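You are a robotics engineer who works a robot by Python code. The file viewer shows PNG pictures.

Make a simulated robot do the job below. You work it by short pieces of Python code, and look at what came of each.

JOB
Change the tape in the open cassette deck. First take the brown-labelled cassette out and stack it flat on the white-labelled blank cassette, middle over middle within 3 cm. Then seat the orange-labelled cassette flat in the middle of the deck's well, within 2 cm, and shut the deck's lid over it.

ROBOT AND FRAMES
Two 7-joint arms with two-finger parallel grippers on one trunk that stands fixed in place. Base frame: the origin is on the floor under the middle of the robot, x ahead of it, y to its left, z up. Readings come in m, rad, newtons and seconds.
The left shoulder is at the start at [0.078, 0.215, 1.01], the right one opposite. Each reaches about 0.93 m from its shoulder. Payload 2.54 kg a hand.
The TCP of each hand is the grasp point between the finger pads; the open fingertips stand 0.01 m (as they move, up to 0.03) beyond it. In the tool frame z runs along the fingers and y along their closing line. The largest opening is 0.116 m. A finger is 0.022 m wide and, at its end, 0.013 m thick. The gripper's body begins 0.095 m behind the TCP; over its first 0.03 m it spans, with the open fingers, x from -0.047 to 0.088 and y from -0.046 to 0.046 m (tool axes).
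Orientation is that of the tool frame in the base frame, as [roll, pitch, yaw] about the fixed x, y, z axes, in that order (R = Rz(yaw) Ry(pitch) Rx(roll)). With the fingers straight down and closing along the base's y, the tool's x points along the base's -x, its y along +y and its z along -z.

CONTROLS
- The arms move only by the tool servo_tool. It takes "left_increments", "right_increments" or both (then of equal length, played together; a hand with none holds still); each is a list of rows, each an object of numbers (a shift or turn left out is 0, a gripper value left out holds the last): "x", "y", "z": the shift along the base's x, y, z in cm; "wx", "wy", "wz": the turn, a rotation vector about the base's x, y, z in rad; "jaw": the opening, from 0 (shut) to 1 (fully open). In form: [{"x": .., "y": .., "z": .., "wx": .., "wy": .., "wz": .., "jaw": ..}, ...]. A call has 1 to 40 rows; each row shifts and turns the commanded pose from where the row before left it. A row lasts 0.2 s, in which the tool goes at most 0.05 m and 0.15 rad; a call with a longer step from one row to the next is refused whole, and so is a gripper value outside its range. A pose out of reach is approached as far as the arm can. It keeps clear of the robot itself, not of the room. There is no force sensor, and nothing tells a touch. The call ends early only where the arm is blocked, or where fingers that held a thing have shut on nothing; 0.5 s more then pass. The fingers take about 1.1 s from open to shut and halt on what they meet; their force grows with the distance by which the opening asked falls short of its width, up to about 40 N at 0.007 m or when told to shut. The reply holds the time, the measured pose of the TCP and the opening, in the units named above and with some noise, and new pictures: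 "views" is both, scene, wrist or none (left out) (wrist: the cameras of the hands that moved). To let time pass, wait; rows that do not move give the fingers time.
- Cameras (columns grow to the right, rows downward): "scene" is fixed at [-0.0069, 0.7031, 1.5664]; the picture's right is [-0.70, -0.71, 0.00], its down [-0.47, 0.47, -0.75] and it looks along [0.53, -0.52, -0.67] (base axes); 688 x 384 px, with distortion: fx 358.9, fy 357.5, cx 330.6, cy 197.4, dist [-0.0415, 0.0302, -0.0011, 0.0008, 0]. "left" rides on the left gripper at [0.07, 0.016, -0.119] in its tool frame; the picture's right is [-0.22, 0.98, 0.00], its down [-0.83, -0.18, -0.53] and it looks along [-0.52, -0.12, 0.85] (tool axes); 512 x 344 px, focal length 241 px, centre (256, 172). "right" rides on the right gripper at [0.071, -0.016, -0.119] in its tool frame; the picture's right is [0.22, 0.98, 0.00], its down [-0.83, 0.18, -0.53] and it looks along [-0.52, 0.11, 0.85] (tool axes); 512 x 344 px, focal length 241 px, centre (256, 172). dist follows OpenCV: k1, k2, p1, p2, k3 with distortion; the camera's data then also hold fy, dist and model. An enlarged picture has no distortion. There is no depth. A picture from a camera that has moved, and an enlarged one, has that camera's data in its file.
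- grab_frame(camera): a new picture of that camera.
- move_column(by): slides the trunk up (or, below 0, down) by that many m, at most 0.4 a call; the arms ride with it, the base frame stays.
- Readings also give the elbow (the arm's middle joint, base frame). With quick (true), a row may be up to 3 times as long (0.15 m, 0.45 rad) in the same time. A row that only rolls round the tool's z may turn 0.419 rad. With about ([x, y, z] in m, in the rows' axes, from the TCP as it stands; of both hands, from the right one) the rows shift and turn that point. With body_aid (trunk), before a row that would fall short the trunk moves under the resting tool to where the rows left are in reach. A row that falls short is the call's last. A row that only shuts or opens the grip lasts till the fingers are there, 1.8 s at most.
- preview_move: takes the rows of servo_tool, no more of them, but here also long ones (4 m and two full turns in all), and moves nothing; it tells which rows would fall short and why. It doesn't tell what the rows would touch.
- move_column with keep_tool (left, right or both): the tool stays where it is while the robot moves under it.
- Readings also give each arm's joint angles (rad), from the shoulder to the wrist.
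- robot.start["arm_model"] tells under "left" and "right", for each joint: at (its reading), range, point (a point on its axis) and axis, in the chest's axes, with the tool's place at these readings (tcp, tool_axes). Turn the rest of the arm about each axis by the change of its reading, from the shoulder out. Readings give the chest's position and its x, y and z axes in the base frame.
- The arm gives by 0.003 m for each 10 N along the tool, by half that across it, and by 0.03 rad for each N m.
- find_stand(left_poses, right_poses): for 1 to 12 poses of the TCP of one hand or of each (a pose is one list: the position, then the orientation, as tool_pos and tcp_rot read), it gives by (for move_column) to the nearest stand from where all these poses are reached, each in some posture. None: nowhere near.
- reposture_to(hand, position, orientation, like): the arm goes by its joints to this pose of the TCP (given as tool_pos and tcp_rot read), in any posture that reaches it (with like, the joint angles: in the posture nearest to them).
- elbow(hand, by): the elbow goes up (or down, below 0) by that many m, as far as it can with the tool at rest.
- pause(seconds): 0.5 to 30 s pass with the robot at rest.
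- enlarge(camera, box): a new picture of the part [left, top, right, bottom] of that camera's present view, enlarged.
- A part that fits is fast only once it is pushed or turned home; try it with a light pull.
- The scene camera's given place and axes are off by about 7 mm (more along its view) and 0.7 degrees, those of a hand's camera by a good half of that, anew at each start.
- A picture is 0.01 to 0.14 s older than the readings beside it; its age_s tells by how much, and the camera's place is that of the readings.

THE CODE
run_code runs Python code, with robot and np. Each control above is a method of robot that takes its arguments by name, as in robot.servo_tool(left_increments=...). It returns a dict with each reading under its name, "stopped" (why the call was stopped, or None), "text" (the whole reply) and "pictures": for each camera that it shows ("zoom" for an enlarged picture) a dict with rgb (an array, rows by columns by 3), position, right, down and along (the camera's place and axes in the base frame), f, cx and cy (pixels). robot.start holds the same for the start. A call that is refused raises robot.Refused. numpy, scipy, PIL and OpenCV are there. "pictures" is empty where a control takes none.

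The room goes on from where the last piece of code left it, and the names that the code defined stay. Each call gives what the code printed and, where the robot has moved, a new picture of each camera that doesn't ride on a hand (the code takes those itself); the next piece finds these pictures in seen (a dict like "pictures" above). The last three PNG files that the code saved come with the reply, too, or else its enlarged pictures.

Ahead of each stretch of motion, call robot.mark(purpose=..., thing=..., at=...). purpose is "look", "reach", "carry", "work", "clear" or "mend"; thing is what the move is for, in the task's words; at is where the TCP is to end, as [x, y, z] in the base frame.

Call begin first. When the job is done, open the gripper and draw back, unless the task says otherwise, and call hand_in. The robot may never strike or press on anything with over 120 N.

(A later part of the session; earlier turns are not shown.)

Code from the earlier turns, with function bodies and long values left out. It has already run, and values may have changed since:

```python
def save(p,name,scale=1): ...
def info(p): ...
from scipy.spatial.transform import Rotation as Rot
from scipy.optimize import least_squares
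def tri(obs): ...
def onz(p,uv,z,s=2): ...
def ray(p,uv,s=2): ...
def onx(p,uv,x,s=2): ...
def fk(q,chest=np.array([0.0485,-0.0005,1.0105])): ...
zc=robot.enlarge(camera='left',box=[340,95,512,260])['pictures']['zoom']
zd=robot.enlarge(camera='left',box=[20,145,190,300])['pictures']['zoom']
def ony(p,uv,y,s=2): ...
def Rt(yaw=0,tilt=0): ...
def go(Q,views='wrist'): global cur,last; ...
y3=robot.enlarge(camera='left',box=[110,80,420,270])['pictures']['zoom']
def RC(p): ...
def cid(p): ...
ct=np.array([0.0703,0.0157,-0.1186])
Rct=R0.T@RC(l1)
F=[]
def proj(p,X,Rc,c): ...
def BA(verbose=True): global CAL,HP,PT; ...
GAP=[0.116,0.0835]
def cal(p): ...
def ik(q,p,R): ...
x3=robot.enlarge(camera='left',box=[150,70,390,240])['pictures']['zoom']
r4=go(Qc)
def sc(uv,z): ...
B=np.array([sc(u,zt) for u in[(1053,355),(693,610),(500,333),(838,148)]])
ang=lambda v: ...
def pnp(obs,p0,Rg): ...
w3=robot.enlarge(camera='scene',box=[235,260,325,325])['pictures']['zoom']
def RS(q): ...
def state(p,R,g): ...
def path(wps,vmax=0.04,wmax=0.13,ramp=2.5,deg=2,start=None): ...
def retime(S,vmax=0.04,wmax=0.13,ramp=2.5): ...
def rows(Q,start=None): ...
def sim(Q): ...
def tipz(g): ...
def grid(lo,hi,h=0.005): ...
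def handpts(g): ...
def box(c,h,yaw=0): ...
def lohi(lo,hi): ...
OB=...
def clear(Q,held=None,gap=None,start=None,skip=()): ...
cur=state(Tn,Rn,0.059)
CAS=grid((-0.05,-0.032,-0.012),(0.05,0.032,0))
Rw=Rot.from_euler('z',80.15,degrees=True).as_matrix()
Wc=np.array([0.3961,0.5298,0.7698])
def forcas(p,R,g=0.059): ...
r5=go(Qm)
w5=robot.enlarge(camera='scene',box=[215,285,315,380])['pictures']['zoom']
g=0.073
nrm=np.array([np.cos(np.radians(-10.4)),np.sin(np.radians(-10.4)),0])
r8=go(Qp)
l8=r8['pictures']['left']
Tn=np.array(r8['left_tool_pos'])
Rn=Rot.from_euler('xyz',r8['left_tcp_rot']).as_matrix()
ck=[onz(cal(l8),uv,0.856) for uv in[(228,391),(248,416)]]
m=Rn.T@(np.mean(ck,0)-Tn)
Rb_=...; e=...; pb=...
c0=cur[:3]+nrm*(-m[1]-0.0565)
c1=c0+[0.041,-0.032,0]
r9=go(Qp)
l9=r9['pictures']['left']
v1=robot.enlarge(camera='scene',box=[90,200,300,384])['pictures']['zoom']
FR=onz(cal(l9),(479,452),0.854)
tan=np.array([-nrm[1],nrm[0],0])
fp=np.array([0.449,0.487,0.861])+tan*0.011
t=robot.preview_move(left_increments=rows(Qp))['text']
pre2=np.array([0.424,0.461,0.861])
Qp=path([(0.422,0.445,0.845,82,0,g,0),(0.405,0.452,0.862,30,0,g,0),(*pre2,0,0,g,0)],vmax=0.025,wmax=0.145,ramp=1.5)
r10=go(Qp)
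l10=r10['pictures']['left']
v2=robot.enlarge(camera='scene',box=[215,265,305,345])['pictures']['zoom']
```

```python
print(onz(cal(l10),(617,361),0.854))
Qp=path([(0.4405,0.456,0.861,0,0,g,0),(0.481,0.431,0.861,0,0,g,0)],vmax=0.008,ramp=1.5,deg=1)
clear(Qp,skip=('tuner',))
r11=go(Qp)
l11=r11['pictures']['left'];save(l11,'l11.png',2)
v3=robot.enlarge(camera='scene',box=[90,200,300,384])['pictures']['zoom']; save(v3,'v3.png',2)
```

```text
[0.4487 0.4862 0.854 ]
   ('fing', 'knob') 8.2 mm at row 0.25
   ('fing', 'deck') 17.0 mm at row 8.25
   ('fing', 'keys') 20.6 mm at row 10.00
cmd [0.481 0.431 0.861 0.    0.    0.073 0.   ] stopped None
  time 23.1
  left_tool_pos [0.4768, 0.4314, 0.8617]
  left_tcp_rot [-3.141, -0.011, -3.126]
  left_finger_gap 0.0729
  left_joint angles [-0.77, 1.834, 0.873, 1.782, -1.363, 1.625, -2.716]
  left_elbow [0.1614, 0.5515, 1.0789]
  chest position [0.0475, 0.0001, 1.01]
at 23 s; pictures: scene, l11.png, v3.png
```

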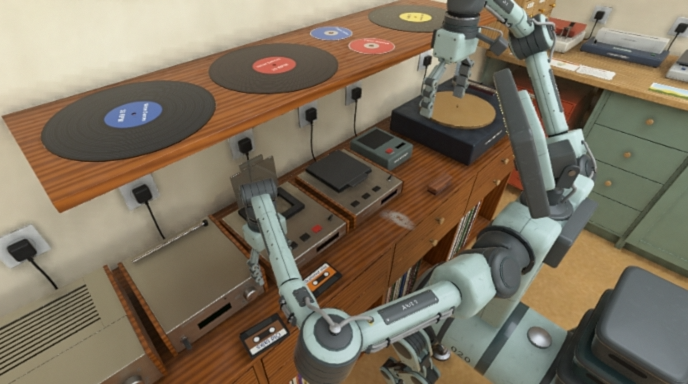

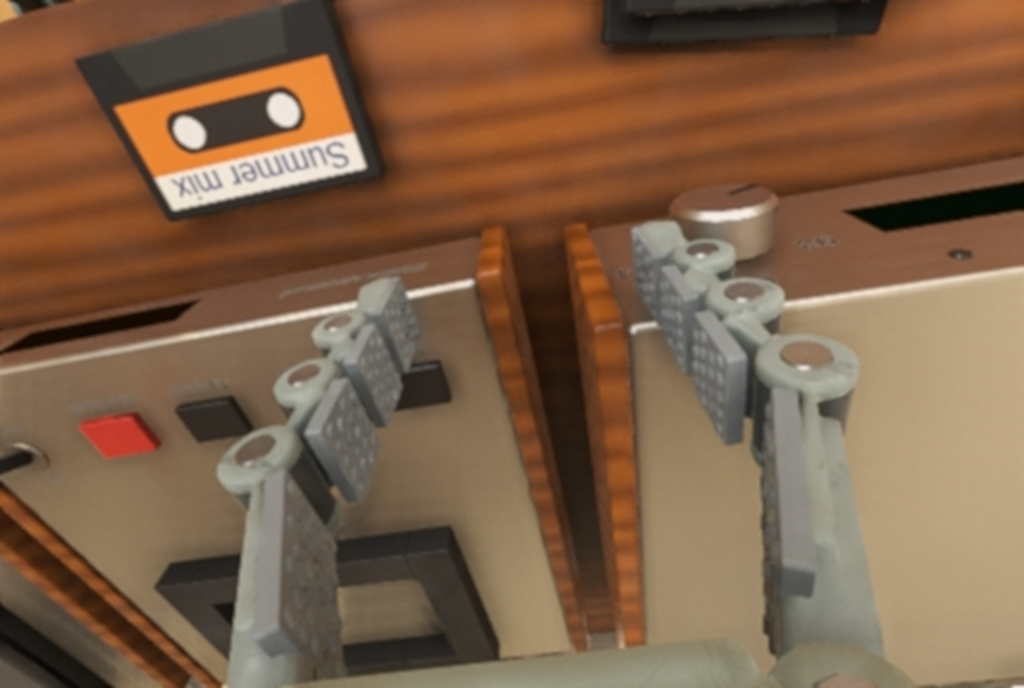

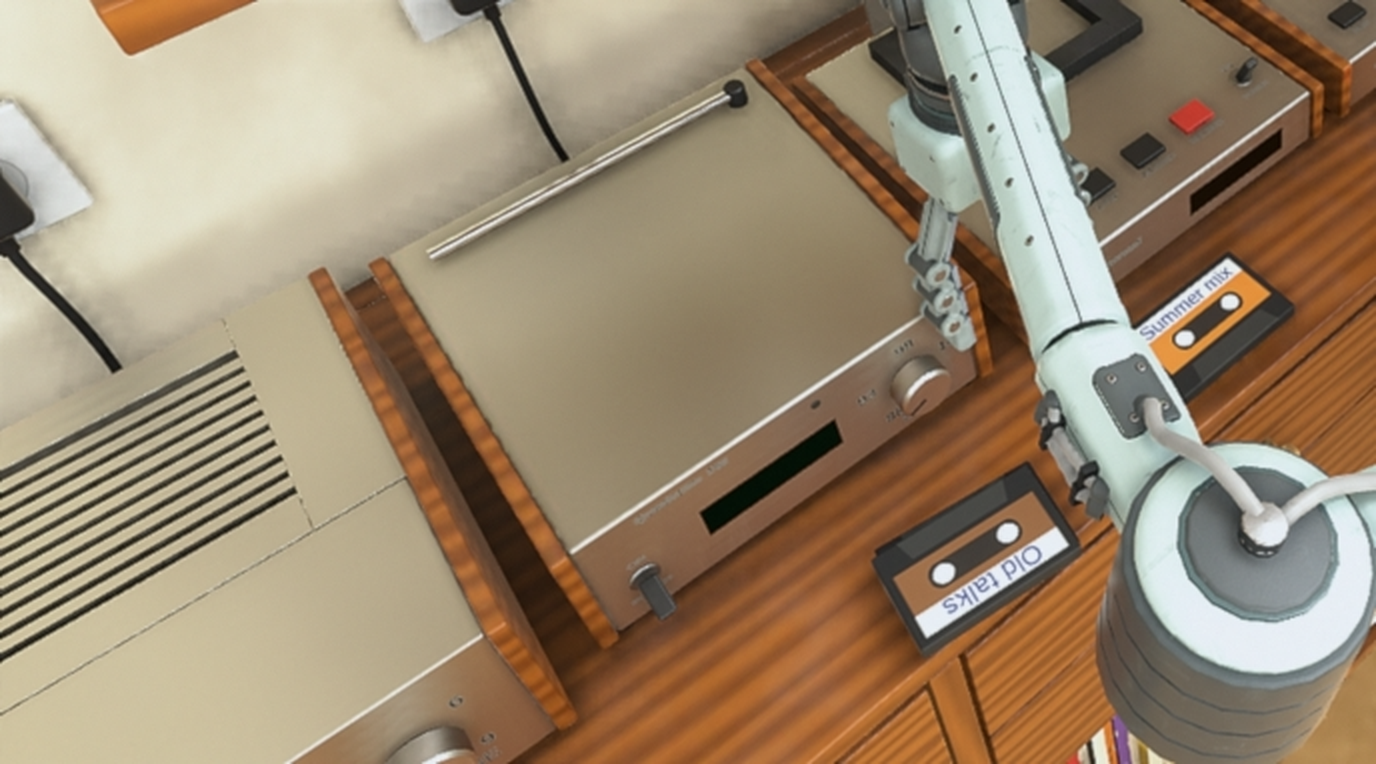

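```python
N=np.array([onz(cal(l11),(633,330),0.854)]+[onz(cal(v3),u,0.854) for u in[(571,552),(388,259),(745,68)]]);print(N,'shift',N.mean(0)-B.mean(0),ang(N[1]-N[0]))
OB['tuner']=box((*(N.mean(0)[:2]-[0.002,0]),0.807),(0.131,0.128,0.050),ang(N[1]-N[0])-90);OB['knob']=box((N[0,0]-0.008,N[0,1]+0.043,0.813),(0.012,0.0165,0.0165),0)
Qp=path([(0.445,0.428,0.864,0,0,0.078,0),(0.4148,0.329,0.845,0,0,0.116,0),(0.4148,0.329,0.80,0,0,0.116,0),(0.4148,0.329,0.7795,0,0,0.116,0)],vmax=0.032,ramp=3.5)
sim(Qp);clear(Qp);clear(Qp[2:],start=Qp[1]);t=robot.preview_move(left_increments=rows(Qp))['text'];print(t)
print([onz(cal(l10),uv,0.7693) for uv in[(195,266),(273,249)]])
```

```text
[[0.4908 0.4616 0.854 ]
 [0.4974 0.6983 0.854 ]
 [0.7532 0.6922 0.854 ]
 [0.7459 0.4531 0.854 ]] shift [0.0055 0.0077 0.0001] 88.42218852795872
[0.473 0.43  0.862 0.    0.    0.074 0.   ] q [-0.76  1.81  0.88  1.81 -1.38  1.63 -2.72] el [0.156 0.551 1.073] wr [0.473 0.43  1.097]
[0.459 0.424 0.862 0.    0.    0.078 0.   ] q [-0.74  1.78  0.88  1.87 -1.39  1.65 -2.69] el [0.146 0.554 1.066] wr [0.459 0.424 1.097]
[0.443 0.407 0.86  0.    0.    0.086 0.   ] q [-0.72  1.75  0.88  1.95 -1.39  1.66 -2.63] el [0.139 0.556 1.06 ] wr [0.443 0.407 1.095]
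[0.43  0.379 0.855 0.    0.    0.097 0.   ] q [-0.72  1.75  0.88  2.04 -1.38  1.64 -2.54] el [0.14  0.556 1.061] wr [0.43  0.379 1.09 ]
[0.421 0.35  0.847 0.    0.    0.108 0.   ] q [-0.74  1.78  0.88  2.11 -1.37  1.6  -2.45] el [0.148 0.553 1.068] wr [0.421 0.35  1.082]
[0.415 0.329 0.826 0.    0.    0.116 0.   ] q [-0.78  1.81  0.86  2.17 -1.39  1.53 -2.38] el [0.156 0.551 1.071] wr [0.415 0.329 1.061]
[0.415 0.329 0.803 0.    0.    0.116 0.   ] q [-0.82  1.81  0.83  2.17 -1.44  1.48 -2.37] el [0.158 0.551 1.067] wr [0.415 0.329 1.038]
[0.415 0.329 0.787 0.    0.    0.116 0.   ] q [-0.85  1.81  0.81  2.18 -1.47  1.44 -2.37] el [0.16  0.551 1.064] wr [0.415 0.329 1.022]
[0.415 0.329 0.78  0.    0.    0.116 0.   ] q [-0.86  1.81  0.8   2.18 -1.48  1.42 -2.36] el [0.161 0.551 1.063] wr [0.415 0.329 1.015]
   ('fing', 'tuner') -4.3 mm at row 0.25
   ('fing', 'knob') 10.2 mm at row 0.25
   ('fing', 'table') 12.5 mm at row 9.00
   ('fing', 'deck') 17.2 mm at row 0.25
   ('fing', 'keys') 22.4 mm at row 0.25
   ('fing', 'table') 12.5 mm at row 7.00
   ('fing', 'tuner') 18.1 mm at row 0.25
   ('fing', 'knob') 18.2 mm at row 0.25
   ('fing', 'deck') 25.9 mm at row 0.25
every row is in reach
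[array([0.4147, 0.3103, 0.7693]), array([0.4148, 0.3495, 0.7693])]
at 23 s; pictures: scene
```

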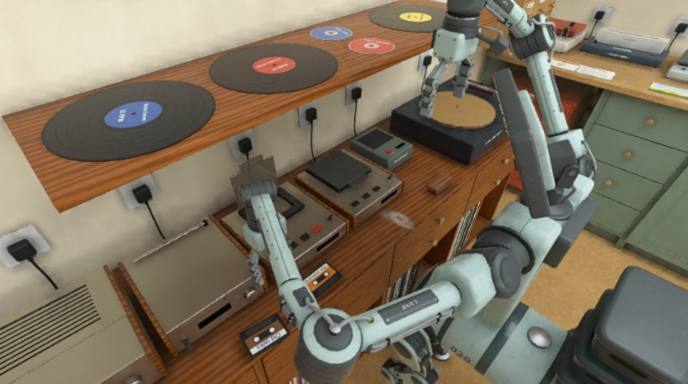

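```python
robot.mark(purpose='reach',thing='orange-labelled cassette',at=[0.4148,0.329,0.7795])
r12=go(Qp)
l12=r12['pictures']['left'];save(l12,'l12.png',2)
u1=robot.enlarge(camera='left',box=[130,60,410,240])['pictures']['zoom']; save(u1,'u1.png',2)
u2=robot.enlarge(camera='right',box=[325,90,425,160])['pictures']['zoom']; save(u2,'u2.png',2)
```

```text
cmd [0.4148 0.329  0.7795 0.     0.     0.116  0.    ] stopped None
  time 25.2
  left_tool_pos [0.415, 0.3297, 0.7818]
  left_tcp_rot [-3.139, -0.004, -3.142]
  left_finger_gap 0.1161
  left_joint angles [-0.82, 1.824, 0.756, 2.173, -1.47, 1.408, -2.368]
  left_elbow [0.1612, 0.5495, 1.0697]
  chest position [0.0474, -0.0, 1.0108]
at 25 s; pictures: scene, l12.png, u1.png, u2.png
```

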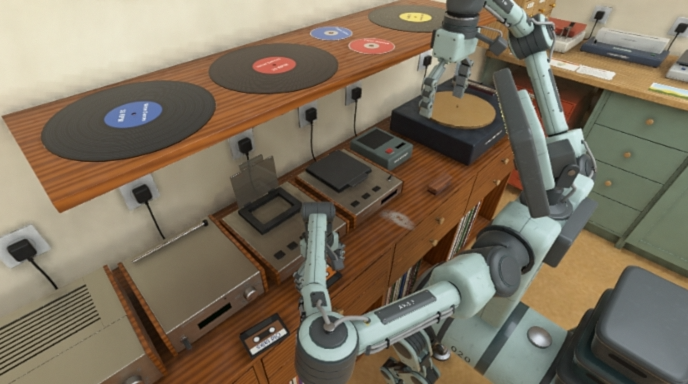

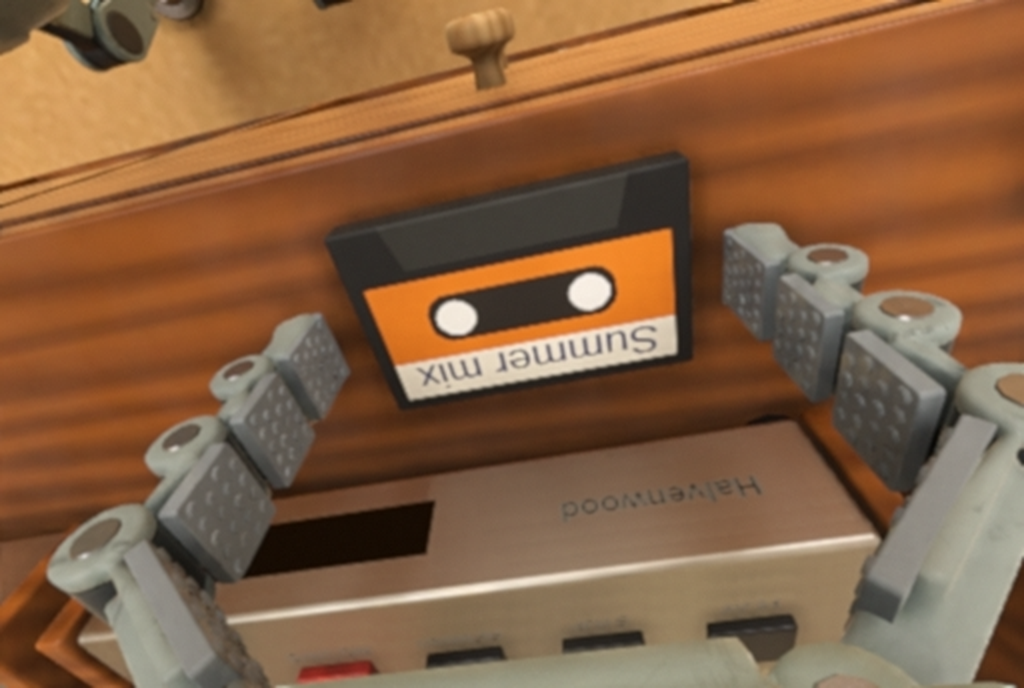

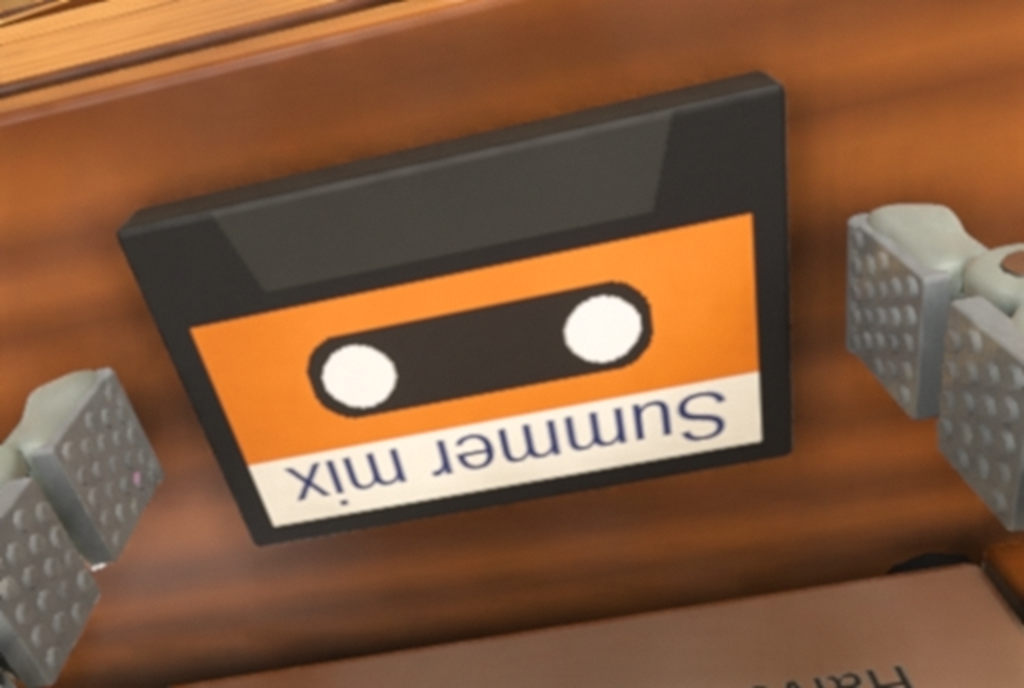

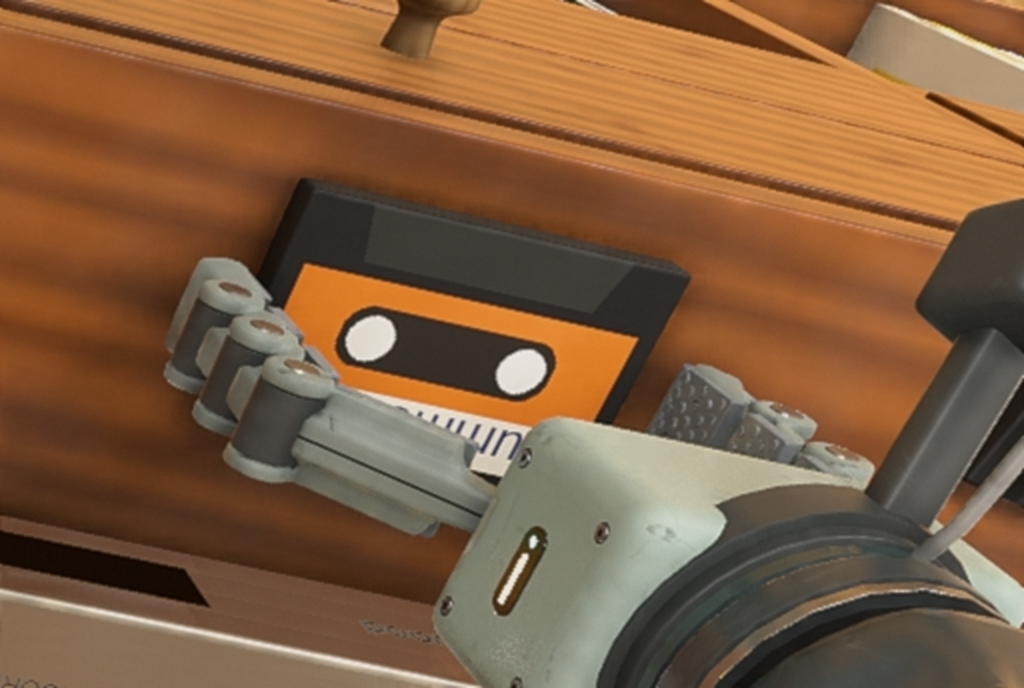

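```python
Ro=Rot.from_euler('z',-90,degrees=True).as_matrix()
def toolpose(p):
    R=RC(p)@Rct.T;return p['position']-R@ct,R
po,Ro_,e=pnp([(u1,'hubF',(603,329)),(u1,'hubB',(359,376.5)),(u1,'lFL',(762,441)),(u1,'lFR',(752,213)),(u1,'lBL',(273,527)),(u1,'lBR',(190,329))],[0.415,0.33,0.77],Ro)
Tn,Rn=toolpose(u1);print(po,Rot.from_matrix(Ro_).as_euler('xyz',degrees=True),e,Tn,'in tool',Rn.T@(po-Tn))
print('right cam: tip',ony(cal(u2),(686,365),0.3297+0.0587),'hubs',onz(cal(u2),(523,373),0.7693),onz(cal(u2),(370,339),0.7693))
# finger arc from the joint caps
for pic,st in[(zc,0),(zd,0),(y3,1),(x3,2)]:
    for p,uv,side,n,s in F:
        if p is pic and n=='j3':
            Tq,Rq=toolpose(p);q=dict(p);Rc=RC(p);q['position']=p['position']+Rc@CAL[1,3:];q['right'],q['down'],q['along']=(Rc@Rot.from_rotvec(CAL[1,:3]).as_matrix()).T
            o,d=ray(q,uv);o=Rq.T@(o-Tq);d=Rq.T@d;X=o+d*(0.0124-o[0])/d[0];print(GAP[s],X+[0,0,0.0282],tipz(GAP[s]))
print(tipz(0.1))
```

```text
[0.4165 0.3294 0.7688] [  0.1313   0.1171 -90.0682] 0.46785912202379165 [0.4156 0.3293 0.7804] in tool [-0.0009  0.0002  0.0116]
right cam: tip [0.4049 0.3884 0.7704] hubs [0.4157 0.3505 0.7693] [0.4155 0.3093 0.7693]
0.116 [0.0124 0.0691 0.0096] 0.009520520774970974
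0.116 [ 0.0124 -0.0691  0.0097] 0.009520520774970974
0.0835 [0.0124 0.0532 0.0225] 0.022539176129714317
0.0835 [ 0.0124 -0.0534  0.0227] 0.022539176129714317
0.0636 [0.0124 0.0432 0.027 ] 0.026765178910413377
0.0636 [ 0.0124 -0.0432  0.0266] 0.026765178910413377
0.017132882880659638
at 25 s; pictures: none, as the robot has not moved
```

```python
a=cur.copy();a[2]-=0.0008;a[5]=0.096
r13=go([a,a,a])
u3=robot.enlarge(camera='left',box=[130,60,410,240])['pictures']['zoom']; save(u3,'u3.png',2)
```

```text
cmd [0.4148 0.329  0.7787 0.     0.     0.096  0.    ] stopped None
  time 26.7
  left_tool_pos [0.4144, 0.3299, 0.7799]
  left_tcp_rot [-3.139, -0.004, -3.142]
  left_finger_gap 0.1
  left_joint angles [-0.82, 1.822, 0.754, 2.173, -1.473, 1.408, -2.368]
  left_elbow [0.1609, 0.5527, 1.0681]
  chest position [0.0474, 0.0001, 1.0108]
at 27 s; pictures: scene, u3.png
```

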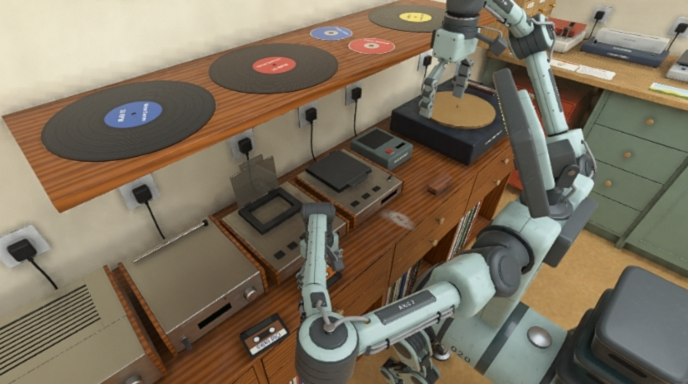

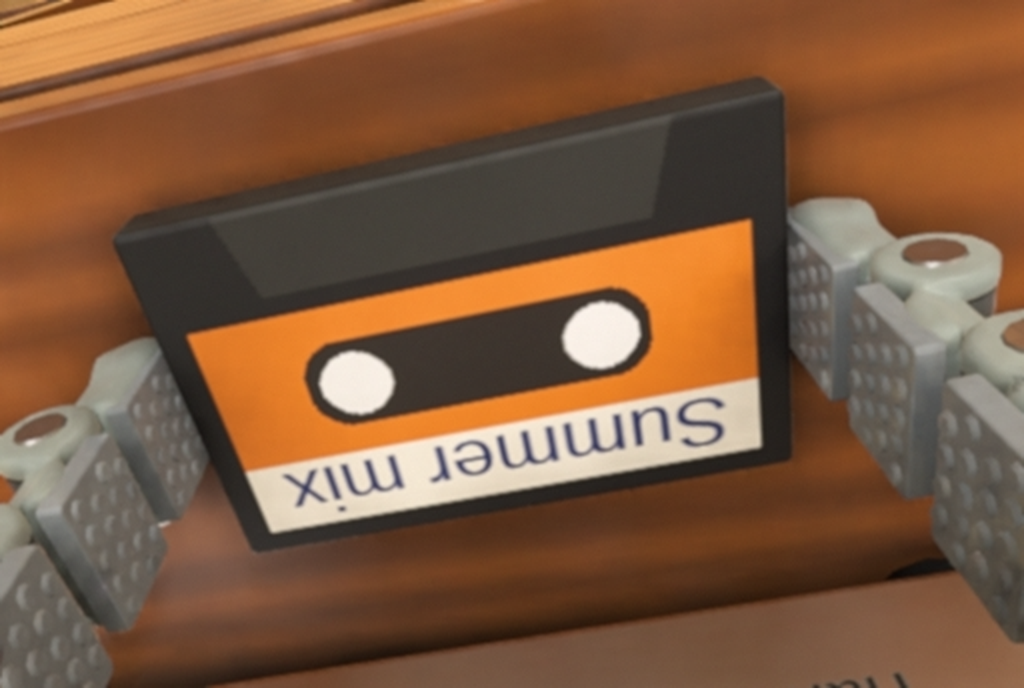

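```python
po,Ro_,e=pnp([(u3,'hubF',(602,335)),(u3,'hubB',(357,382.5)),(u3,'lFL',(762,447)),(u3,'lFR',(751,219)),(u3,'lBL',(270,533)),(u3,'lBR',(187,334))],[0.415,0.33,0.77],Ro)
Tn,Rn=toolpose(u3);hp_,hR=Rn.T@(po-Tn),Rn.T@Ro_;print(hp_,e)
g=0.096
Qo=path([(0.4148,0.328,0.835,0,0,g,0),(0.425,0.322,0.884,0,0,g,0),(0.56,0.294,0.884,0,0,g,0),(0.669,0.289,0.882,0,0,g,0),(0.669,0.289,0.861,0,0,g,0)],vmax=0.036,ramp=3.5)
sim(Qo);clear(Qo,held=CAS@hR.T+hp_,gap=0.1);t=robot.preview_move(left_increments=rows(Qo))['text'];print(t)
```

```text
[-0.0014 -0.0002  0.0106] 0.51616298398495
[0.415 0.329 0.787 0.    0.    0.096 0.   ] q [-0.8   1.82  0.76  2.18 -1.46  1.43 -2.37] el [0.16  0.55  1.069] wr [0.415 0.329 1.022]
[0.415 0.328 0.805 0.    0.    0.096 0.   ] q [-0.77  1.82  0.78  2.17 -1.43  1.47 -2.37] el [0.159 0.55  1.073] wr [0.415 0.328 1.04 ]
[0.416 0.327 0.831 0.    0.    0.096 0.   ] q [-0.73  1.83  0.82  2.16 -1.37  1.52 -2.37] el [0.158 0.549 1.079] wr [0.416 0.327 1.066]
[0.422 0.324 0.866 0.    0.    0.096 0.   ] q [-0.68  1.87  0.86  2.12 -1.3   1.58 -2.38] el [0.163 0.545 1.093] wr [0.422 0.324 1.101]
[0.452 0.317 0.881 0.    0.    0.096 0.   ] q [-0.71  1.97  0.88  2.02 -1.25  1.55 -2.41] el [0.187 0.53  1.117] wr [0.452 0.317 1.116]
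[0.486 0.309 0.884 0.    0.    0.096 0.   ] q [-0.76  2.08  0.89  1.9  -1.22  1.51 -2.44] el [0.214 0.513 1.134] wr [0.486 0.309 1.119]
[0.521 0.303 0.884 0.    0.    0.096 0.   ] q [-0.82  2.17  0.9   1.79 -1.19  1.47 -2.48] el [0.241 0.495 1.144] wr [0.521 0.302 1.119]
[0.556 0.297 0.884 0.    0.    0.096 0.   ] q [-0.88  2.26  0.92  1.66 -1.16  1.46 -2.53] el [0.267 0.475 1.15 ] wr [0.556 0.297 1.119]
[0.591 0.293 0.883 0.    0.    0.096 0.   ] q [-0.94  2.34  0.93  1.51 -1.14  1.45 -2.59] el [0.292 0.454 1.151] wr [0.591 0.293 1.118]
[0.626 0.291 0.883 0.    0.    0.096 0.   ] q [-1.01  2.43  0.95  1.35 -1.11  1.46 -2.66] el [0.317 0.432 1.148] wr [0.626 0.291 1.118]
[0.652 0.29  0.878 0.    0.    0.096 0.   ] q [-1.06  2.49  0.96  1.23 -1.1   1.46 -2.72] el [0.336 0.413 1.142] wr [0.652 0.29  1.113]
[0.666 0.289 0.869 0.    0.    0.096 0.   ] q [-1.1   2.53  0.97  1.15 -1.09  1.45 -2.75] el [0.347 0.403 1.135] wr [0.666 0.289 1.104]
[0.669 0.289 0.861 0.    0.    0.096 0.   ] q [-1.11  2.53  0.96  1.15 -1.09  1.44 -2.75] el [0.349 0.402 1.131] wr [0.669 0.289 1.096]
   ('held', 'table') 0.5 mm at row 0.25
   ('fing', 'table') 6.3 mm at row 0.25
   ('held', 'frame') 8.1 mm at row 13.00
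   ('body', 'lid') 11.0 mm at row 13.00
   ('fing', 'frame') 13.9 mm at row 13.00
   ('held', 'deck') 19.1 mm at row 13.00
   ('held', 'lid') 24.4 mm at row 13.00
   ('fing', 'deck') 24.9 mm at row 13.00
   ('held', 'keys') 34.6 mm at row 8.75
every row is in reach
at 27 s; pictures: scene
```

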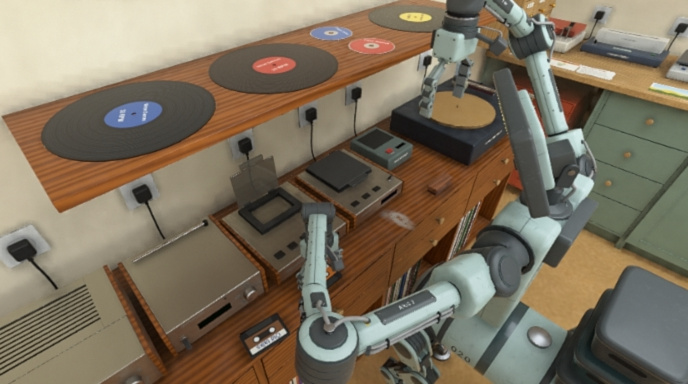

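```python
def intool(p,r):
    T=np.array(r['left_tool_pos']);R=Rot.from_euler('xyz',r['left_tcp_rot']).as_matrix();q=cal(p)
    q['position']=R.T@(q['position']-T)
    for k in('right','down','along'):q[k]=R.T@q[k]
    return q
blk=tri([(intool(w5,r5),(272,472)),(intool(w3,r4),(288,135)),(intool(v1,r9),(941,323))]);print('block low corner',blk)
print('block up corner',tri([(intool(w5,r5),(222,425)),(intool(v1,r9),(931,291))]))
robot.mark(purpose='carry',thing='orange-labelled cassette',at=[0.669,0.289,0.848])
r14=go(Qo)
l14=r14['pictures']['left'];save(l14,'l14.png',2)
u4=robot.enlarge(camera='left',box=[130,60,410,240])['pictures']['zoom']; save(u4,'u4.png',2)
u5=robot.enlarge(camera='scene',box=[220,130,320,240])['pictures']['zoom']; save(u5,'u5.png',2)
```

```text
block low corner (array([-0.0458,  0.0158, -0.1126]), [np.float64(1.4), np.float64(0.9), np.float64(0.7)])
block up corner (array([-0.0462,  0.0134, -0.139 ]), [np.float64(1.7), np.float64(1.7)])
cmd [0.669 0.289 0.861 0.    0.    0.096 0.   ] stopped None
  time 29.7
  left_tool_pos [0.668, 0.2904, 0.863]
  left_tcp_rot [-3.139, -0.004, -3.142]
  left_finger_gap 0.1
  left_joint angles [-1.11, 2.536, 0.956, 1.138, -1.084, 1.443, -2.758]
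  left_elbow [0.3474, 0.4004, 1.1328]
  chest position [0.0478, -0.0, 1.0102]
at 30 s; pictures: scene, l14.png, u4.png, u5.png
```

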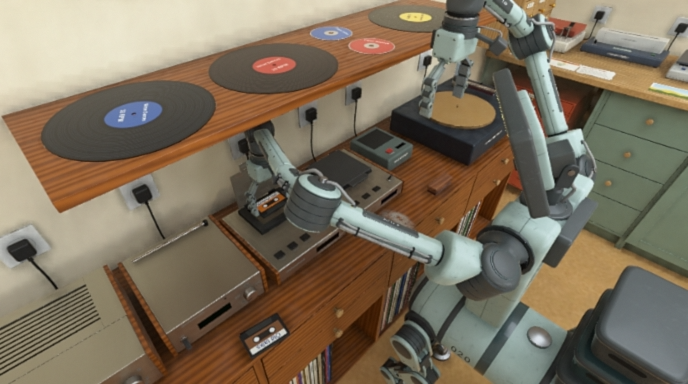

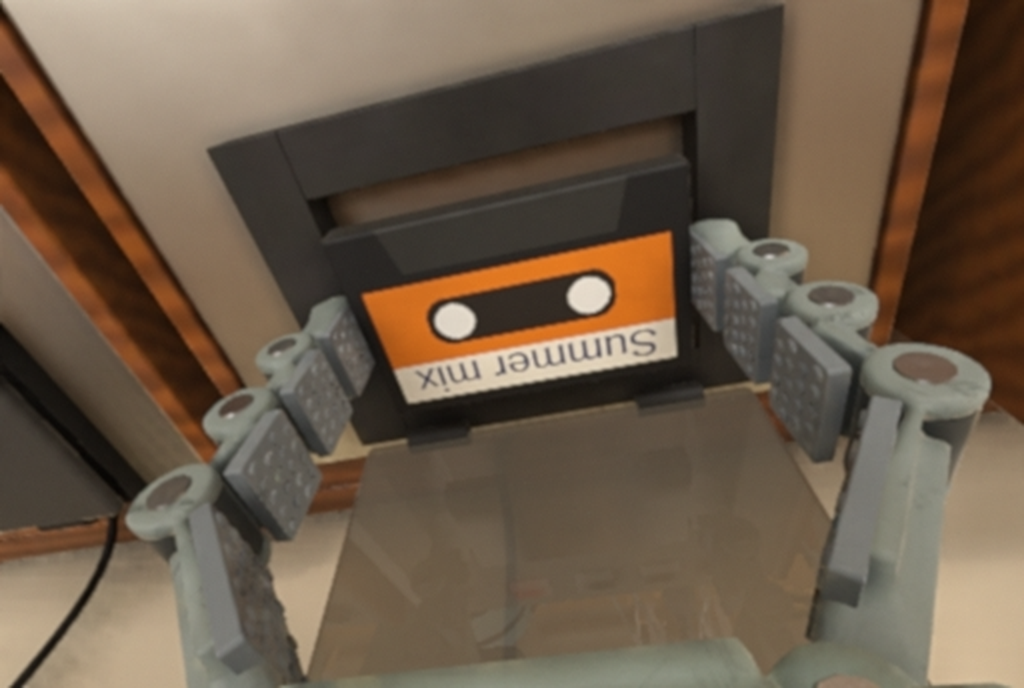

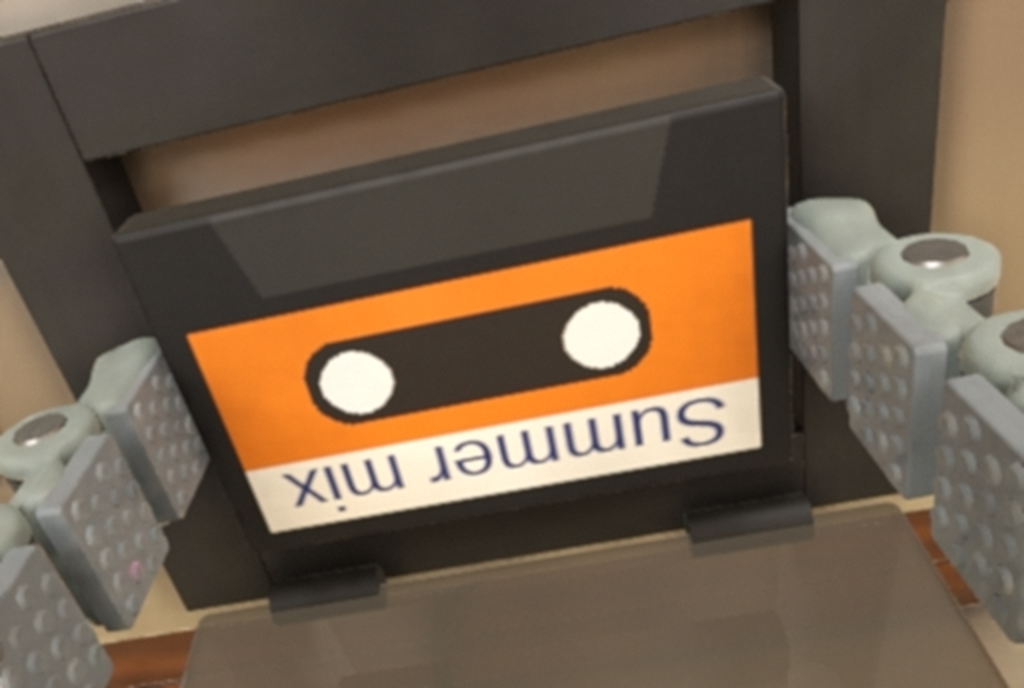

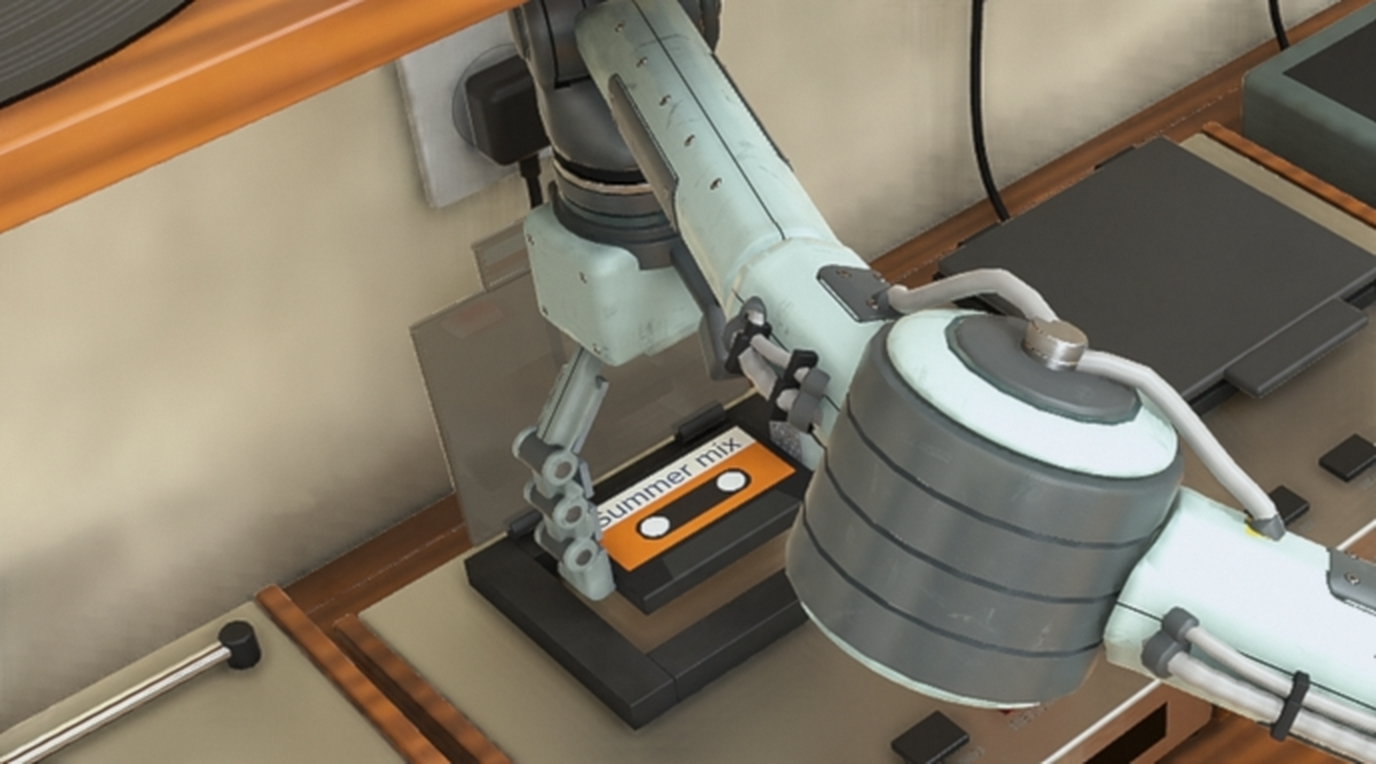

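```python
obs=[(l14,'f_FR',(208,150)),(l14,'f_FL',(783,6)),(l14,'i_FL',(696,110)),(u4,'i_FR',(85,162)),(u4,'f_BR',(189,610)),(u4,'h_L',(812,510)),(u4,'h_R',(271,601))]
s=least_squares(lambda x:np.concatenate([proj(p,PT[n]+x,RC(cal(p)),cal(p)['position'])-uv for p,n,uv in obs]),np.zeros(3),x_scale=0.001);print('well shift',s.x,np.sqrt(np.mean(s.fun**2)))
Tn,Rn=toolpose(u4);print('tcp',Tn,'cassette',Tn+Rn@hp_,Rot.from_matrix(Rn@hR).as_euler('xyz',degrees=True),'well',np.mean([PT[k] for k in('i_FL','i_FR','i_BL','i_BR')],0)+s.x)
print('scene',tri([(cal(u5),(654,526)),(cal(u4),(602,335))]),tri([(cal(u5),(731,482)),(cal(u4),(357,382.5))]))
```

```text
well shift [0.0002 0.0004 0.0009] 1.5295423918954218
tcp [0.6686 0.2893 0.8621] cassette [0.67   0.2891 0.8515] [  0.4336   0.0725 -90.1261] well [0.6707 0.2894 0.8309]
scene (array([0.6701, 0.3094, 0.8514]), [np.float64(0.1), np.float64(0.1)]) (array([0.6708, 0.2683, 0.8497]), [np.float64(0.1), np.float64(0.1)])
at 30 s; pictures: none, as the robot has not moved
```

```python
a=cur.copy();a[:3]+=[0.0006,0,-0.0138]
r15=go(path([a],vmax=0.007,ramp=1.0),views='none')
if r15['stopped'] is None and r15['left_tool_pos'][2]<0.8505 and r15['left_finger_gap']>0.099:
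    robot.mark(purpose='clear',thing='orange-labelled cassette',at=[float(v) for v in a[:3]])
    a=cur.copy();a[5]=0.112
    r16=go([a])
u6=robot.enlarge(camera='left',box=[110,30,410,240])['pictures']['zoom']; save(u6,'u6.png',2)
u7=robot.enlarge(camera='scene',box=[235,180,310,240])['pictures']['zoom']; save(u7,'u7.png',2)
```

```text
cmd [0.6696 0.289  0.8472 0.     0.     0.096  0.    ] stopped None
  time 30.7
  left_tool_pos [0.6691, 0.2898, 0.8511]
  left_tcp_rot [-3.139, 0.0, -3.139]
  left_finger_gap 0.1
  left_joint angles [-1.124, 2.536, 0.948, 1.147, -1.087, 1.419, -2.754]
  left_elbow [0.3517, 0.4008, 1.1251]
  chest position [0.0474, -0.0001, 1.0103]
at 31 s; pictures: scene, u6.png, u7.png
```

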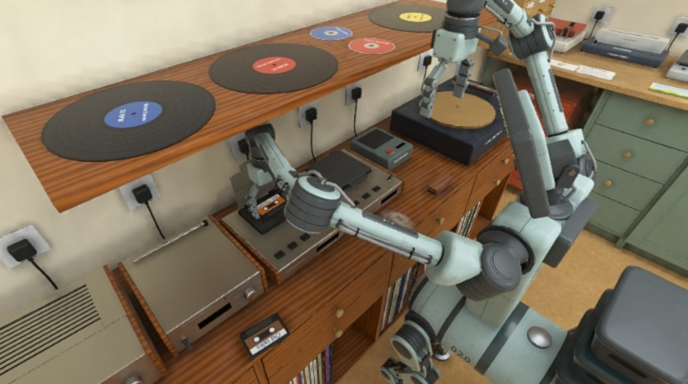

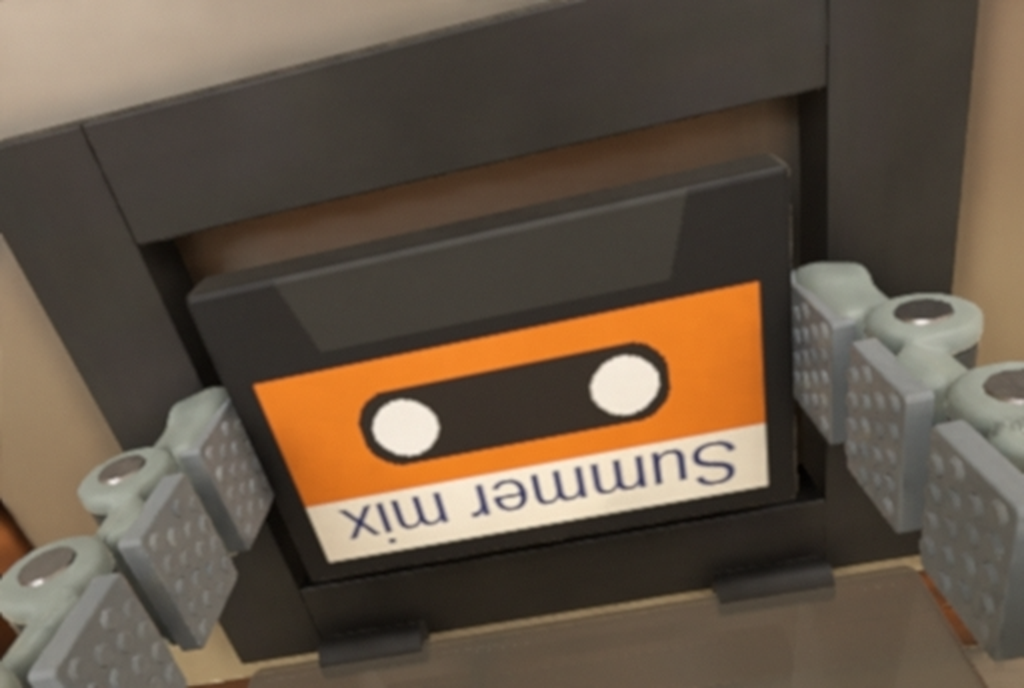

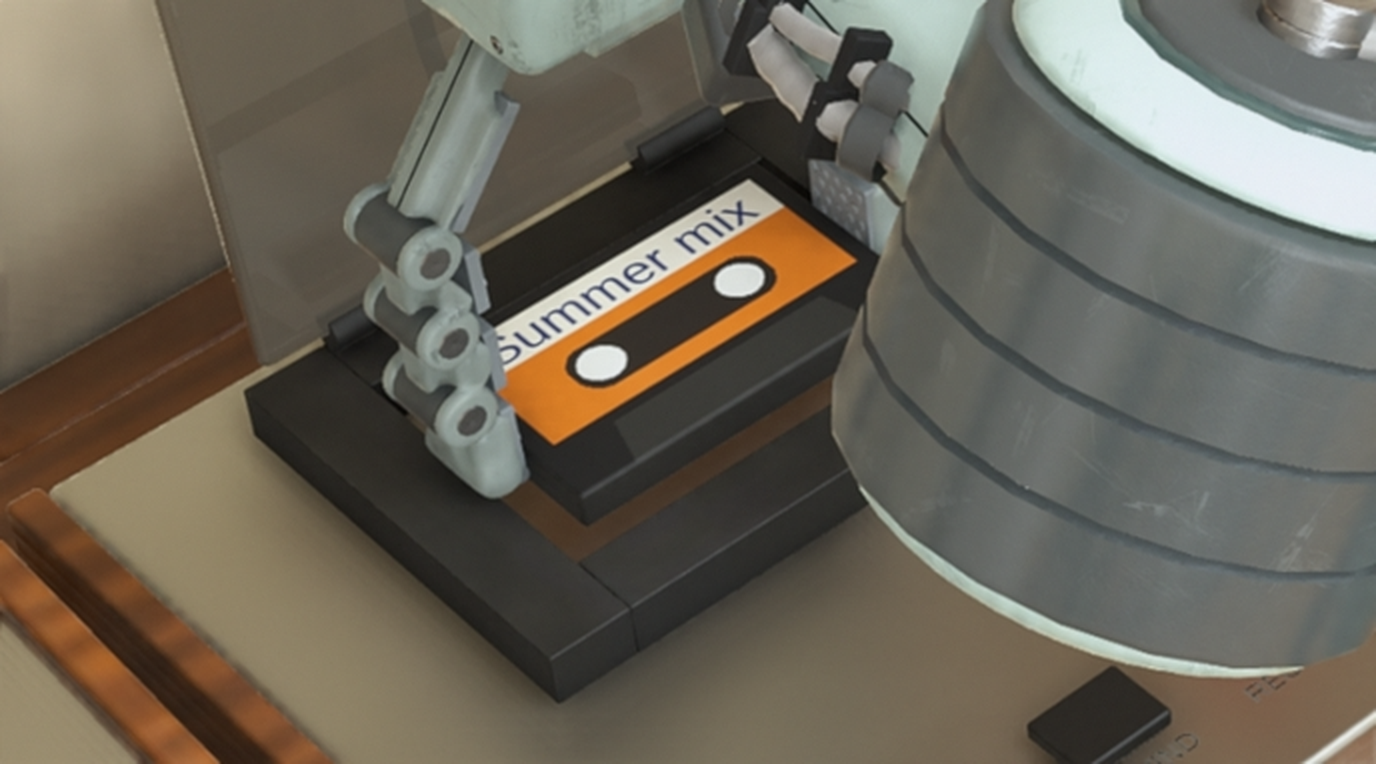

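```python
obs=[(u6,'i_FL',(826,87)),(u6,'i_FR',(138,245)),(u6,'i_BR',(300,588)),(u6,'i_BL',(825,497)),(u6,'f_BR',(243,661))]
s=least_squares(lambda x:np.concatenate([proj(p,PT[n]+x,RC(cal(p)),cal(p)['position'])-uv for p,n,uv in obs]),np.zeros(3),x_scale=0.001)
Tn,Rn=toolpose(u6);rel=Tn+Rn@hp_-(np.mean([PT[k] for k in('i_FL','i_FR','i_BL','i_BR')],0)+s.x);print(Tn,s.x,'cassette top rel. rim centre',rel)
assert abs(rel[0])<0.004 and abs(rel[1])<0.004 and rel[2]<0.011
robot.mark(purpose='clear',thing='orange-labelled cassette',at=[float(v) for v in cur[:3]])
a=cur.copy();a[5]=0.112
r16=go([a])
u8=robot.enlarge(camera='left',box=[110,30,410,240])['pictures']['zoom']; save(u8,'u8.png',2)
u9=robot.enlarge(camera='scene',box=[235,180,310,240])['pictures']['zoom']; save(u9,'u9.png',2)
ua=robot.enlarge(camera='right',box=[175,150,275,235])['pictures']['zoom']; save(ua,'ua.png',2)
```

```text
[0.6687 0.2887 0.8504] [-0.0004  0.0001  0.0004] cassette top rel. rim centre [-0.0001 -0.0006  0.0094]
cmd [0.6696 0.289  0.8472 0.     0.     0.112  0.    ] stopped None
  time 31.5
  left_tool_pos [0.67, 0.2905, 0.8479]
  left_tcp_rot [-3.141, 0.0, -3.141]
  left_finger_gap 0.1121
  left_joint angles [-1.126, 2.534, 0.948, 1.148, -1.089, 1.415, -2.752]
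  left_elbow [0.3535, 0.4011, 1.1288]
  chest position [0.0476, -0.0, 1.0102]
at 32 s; pictures: scene, u8.png, u9.png, ua.png
```

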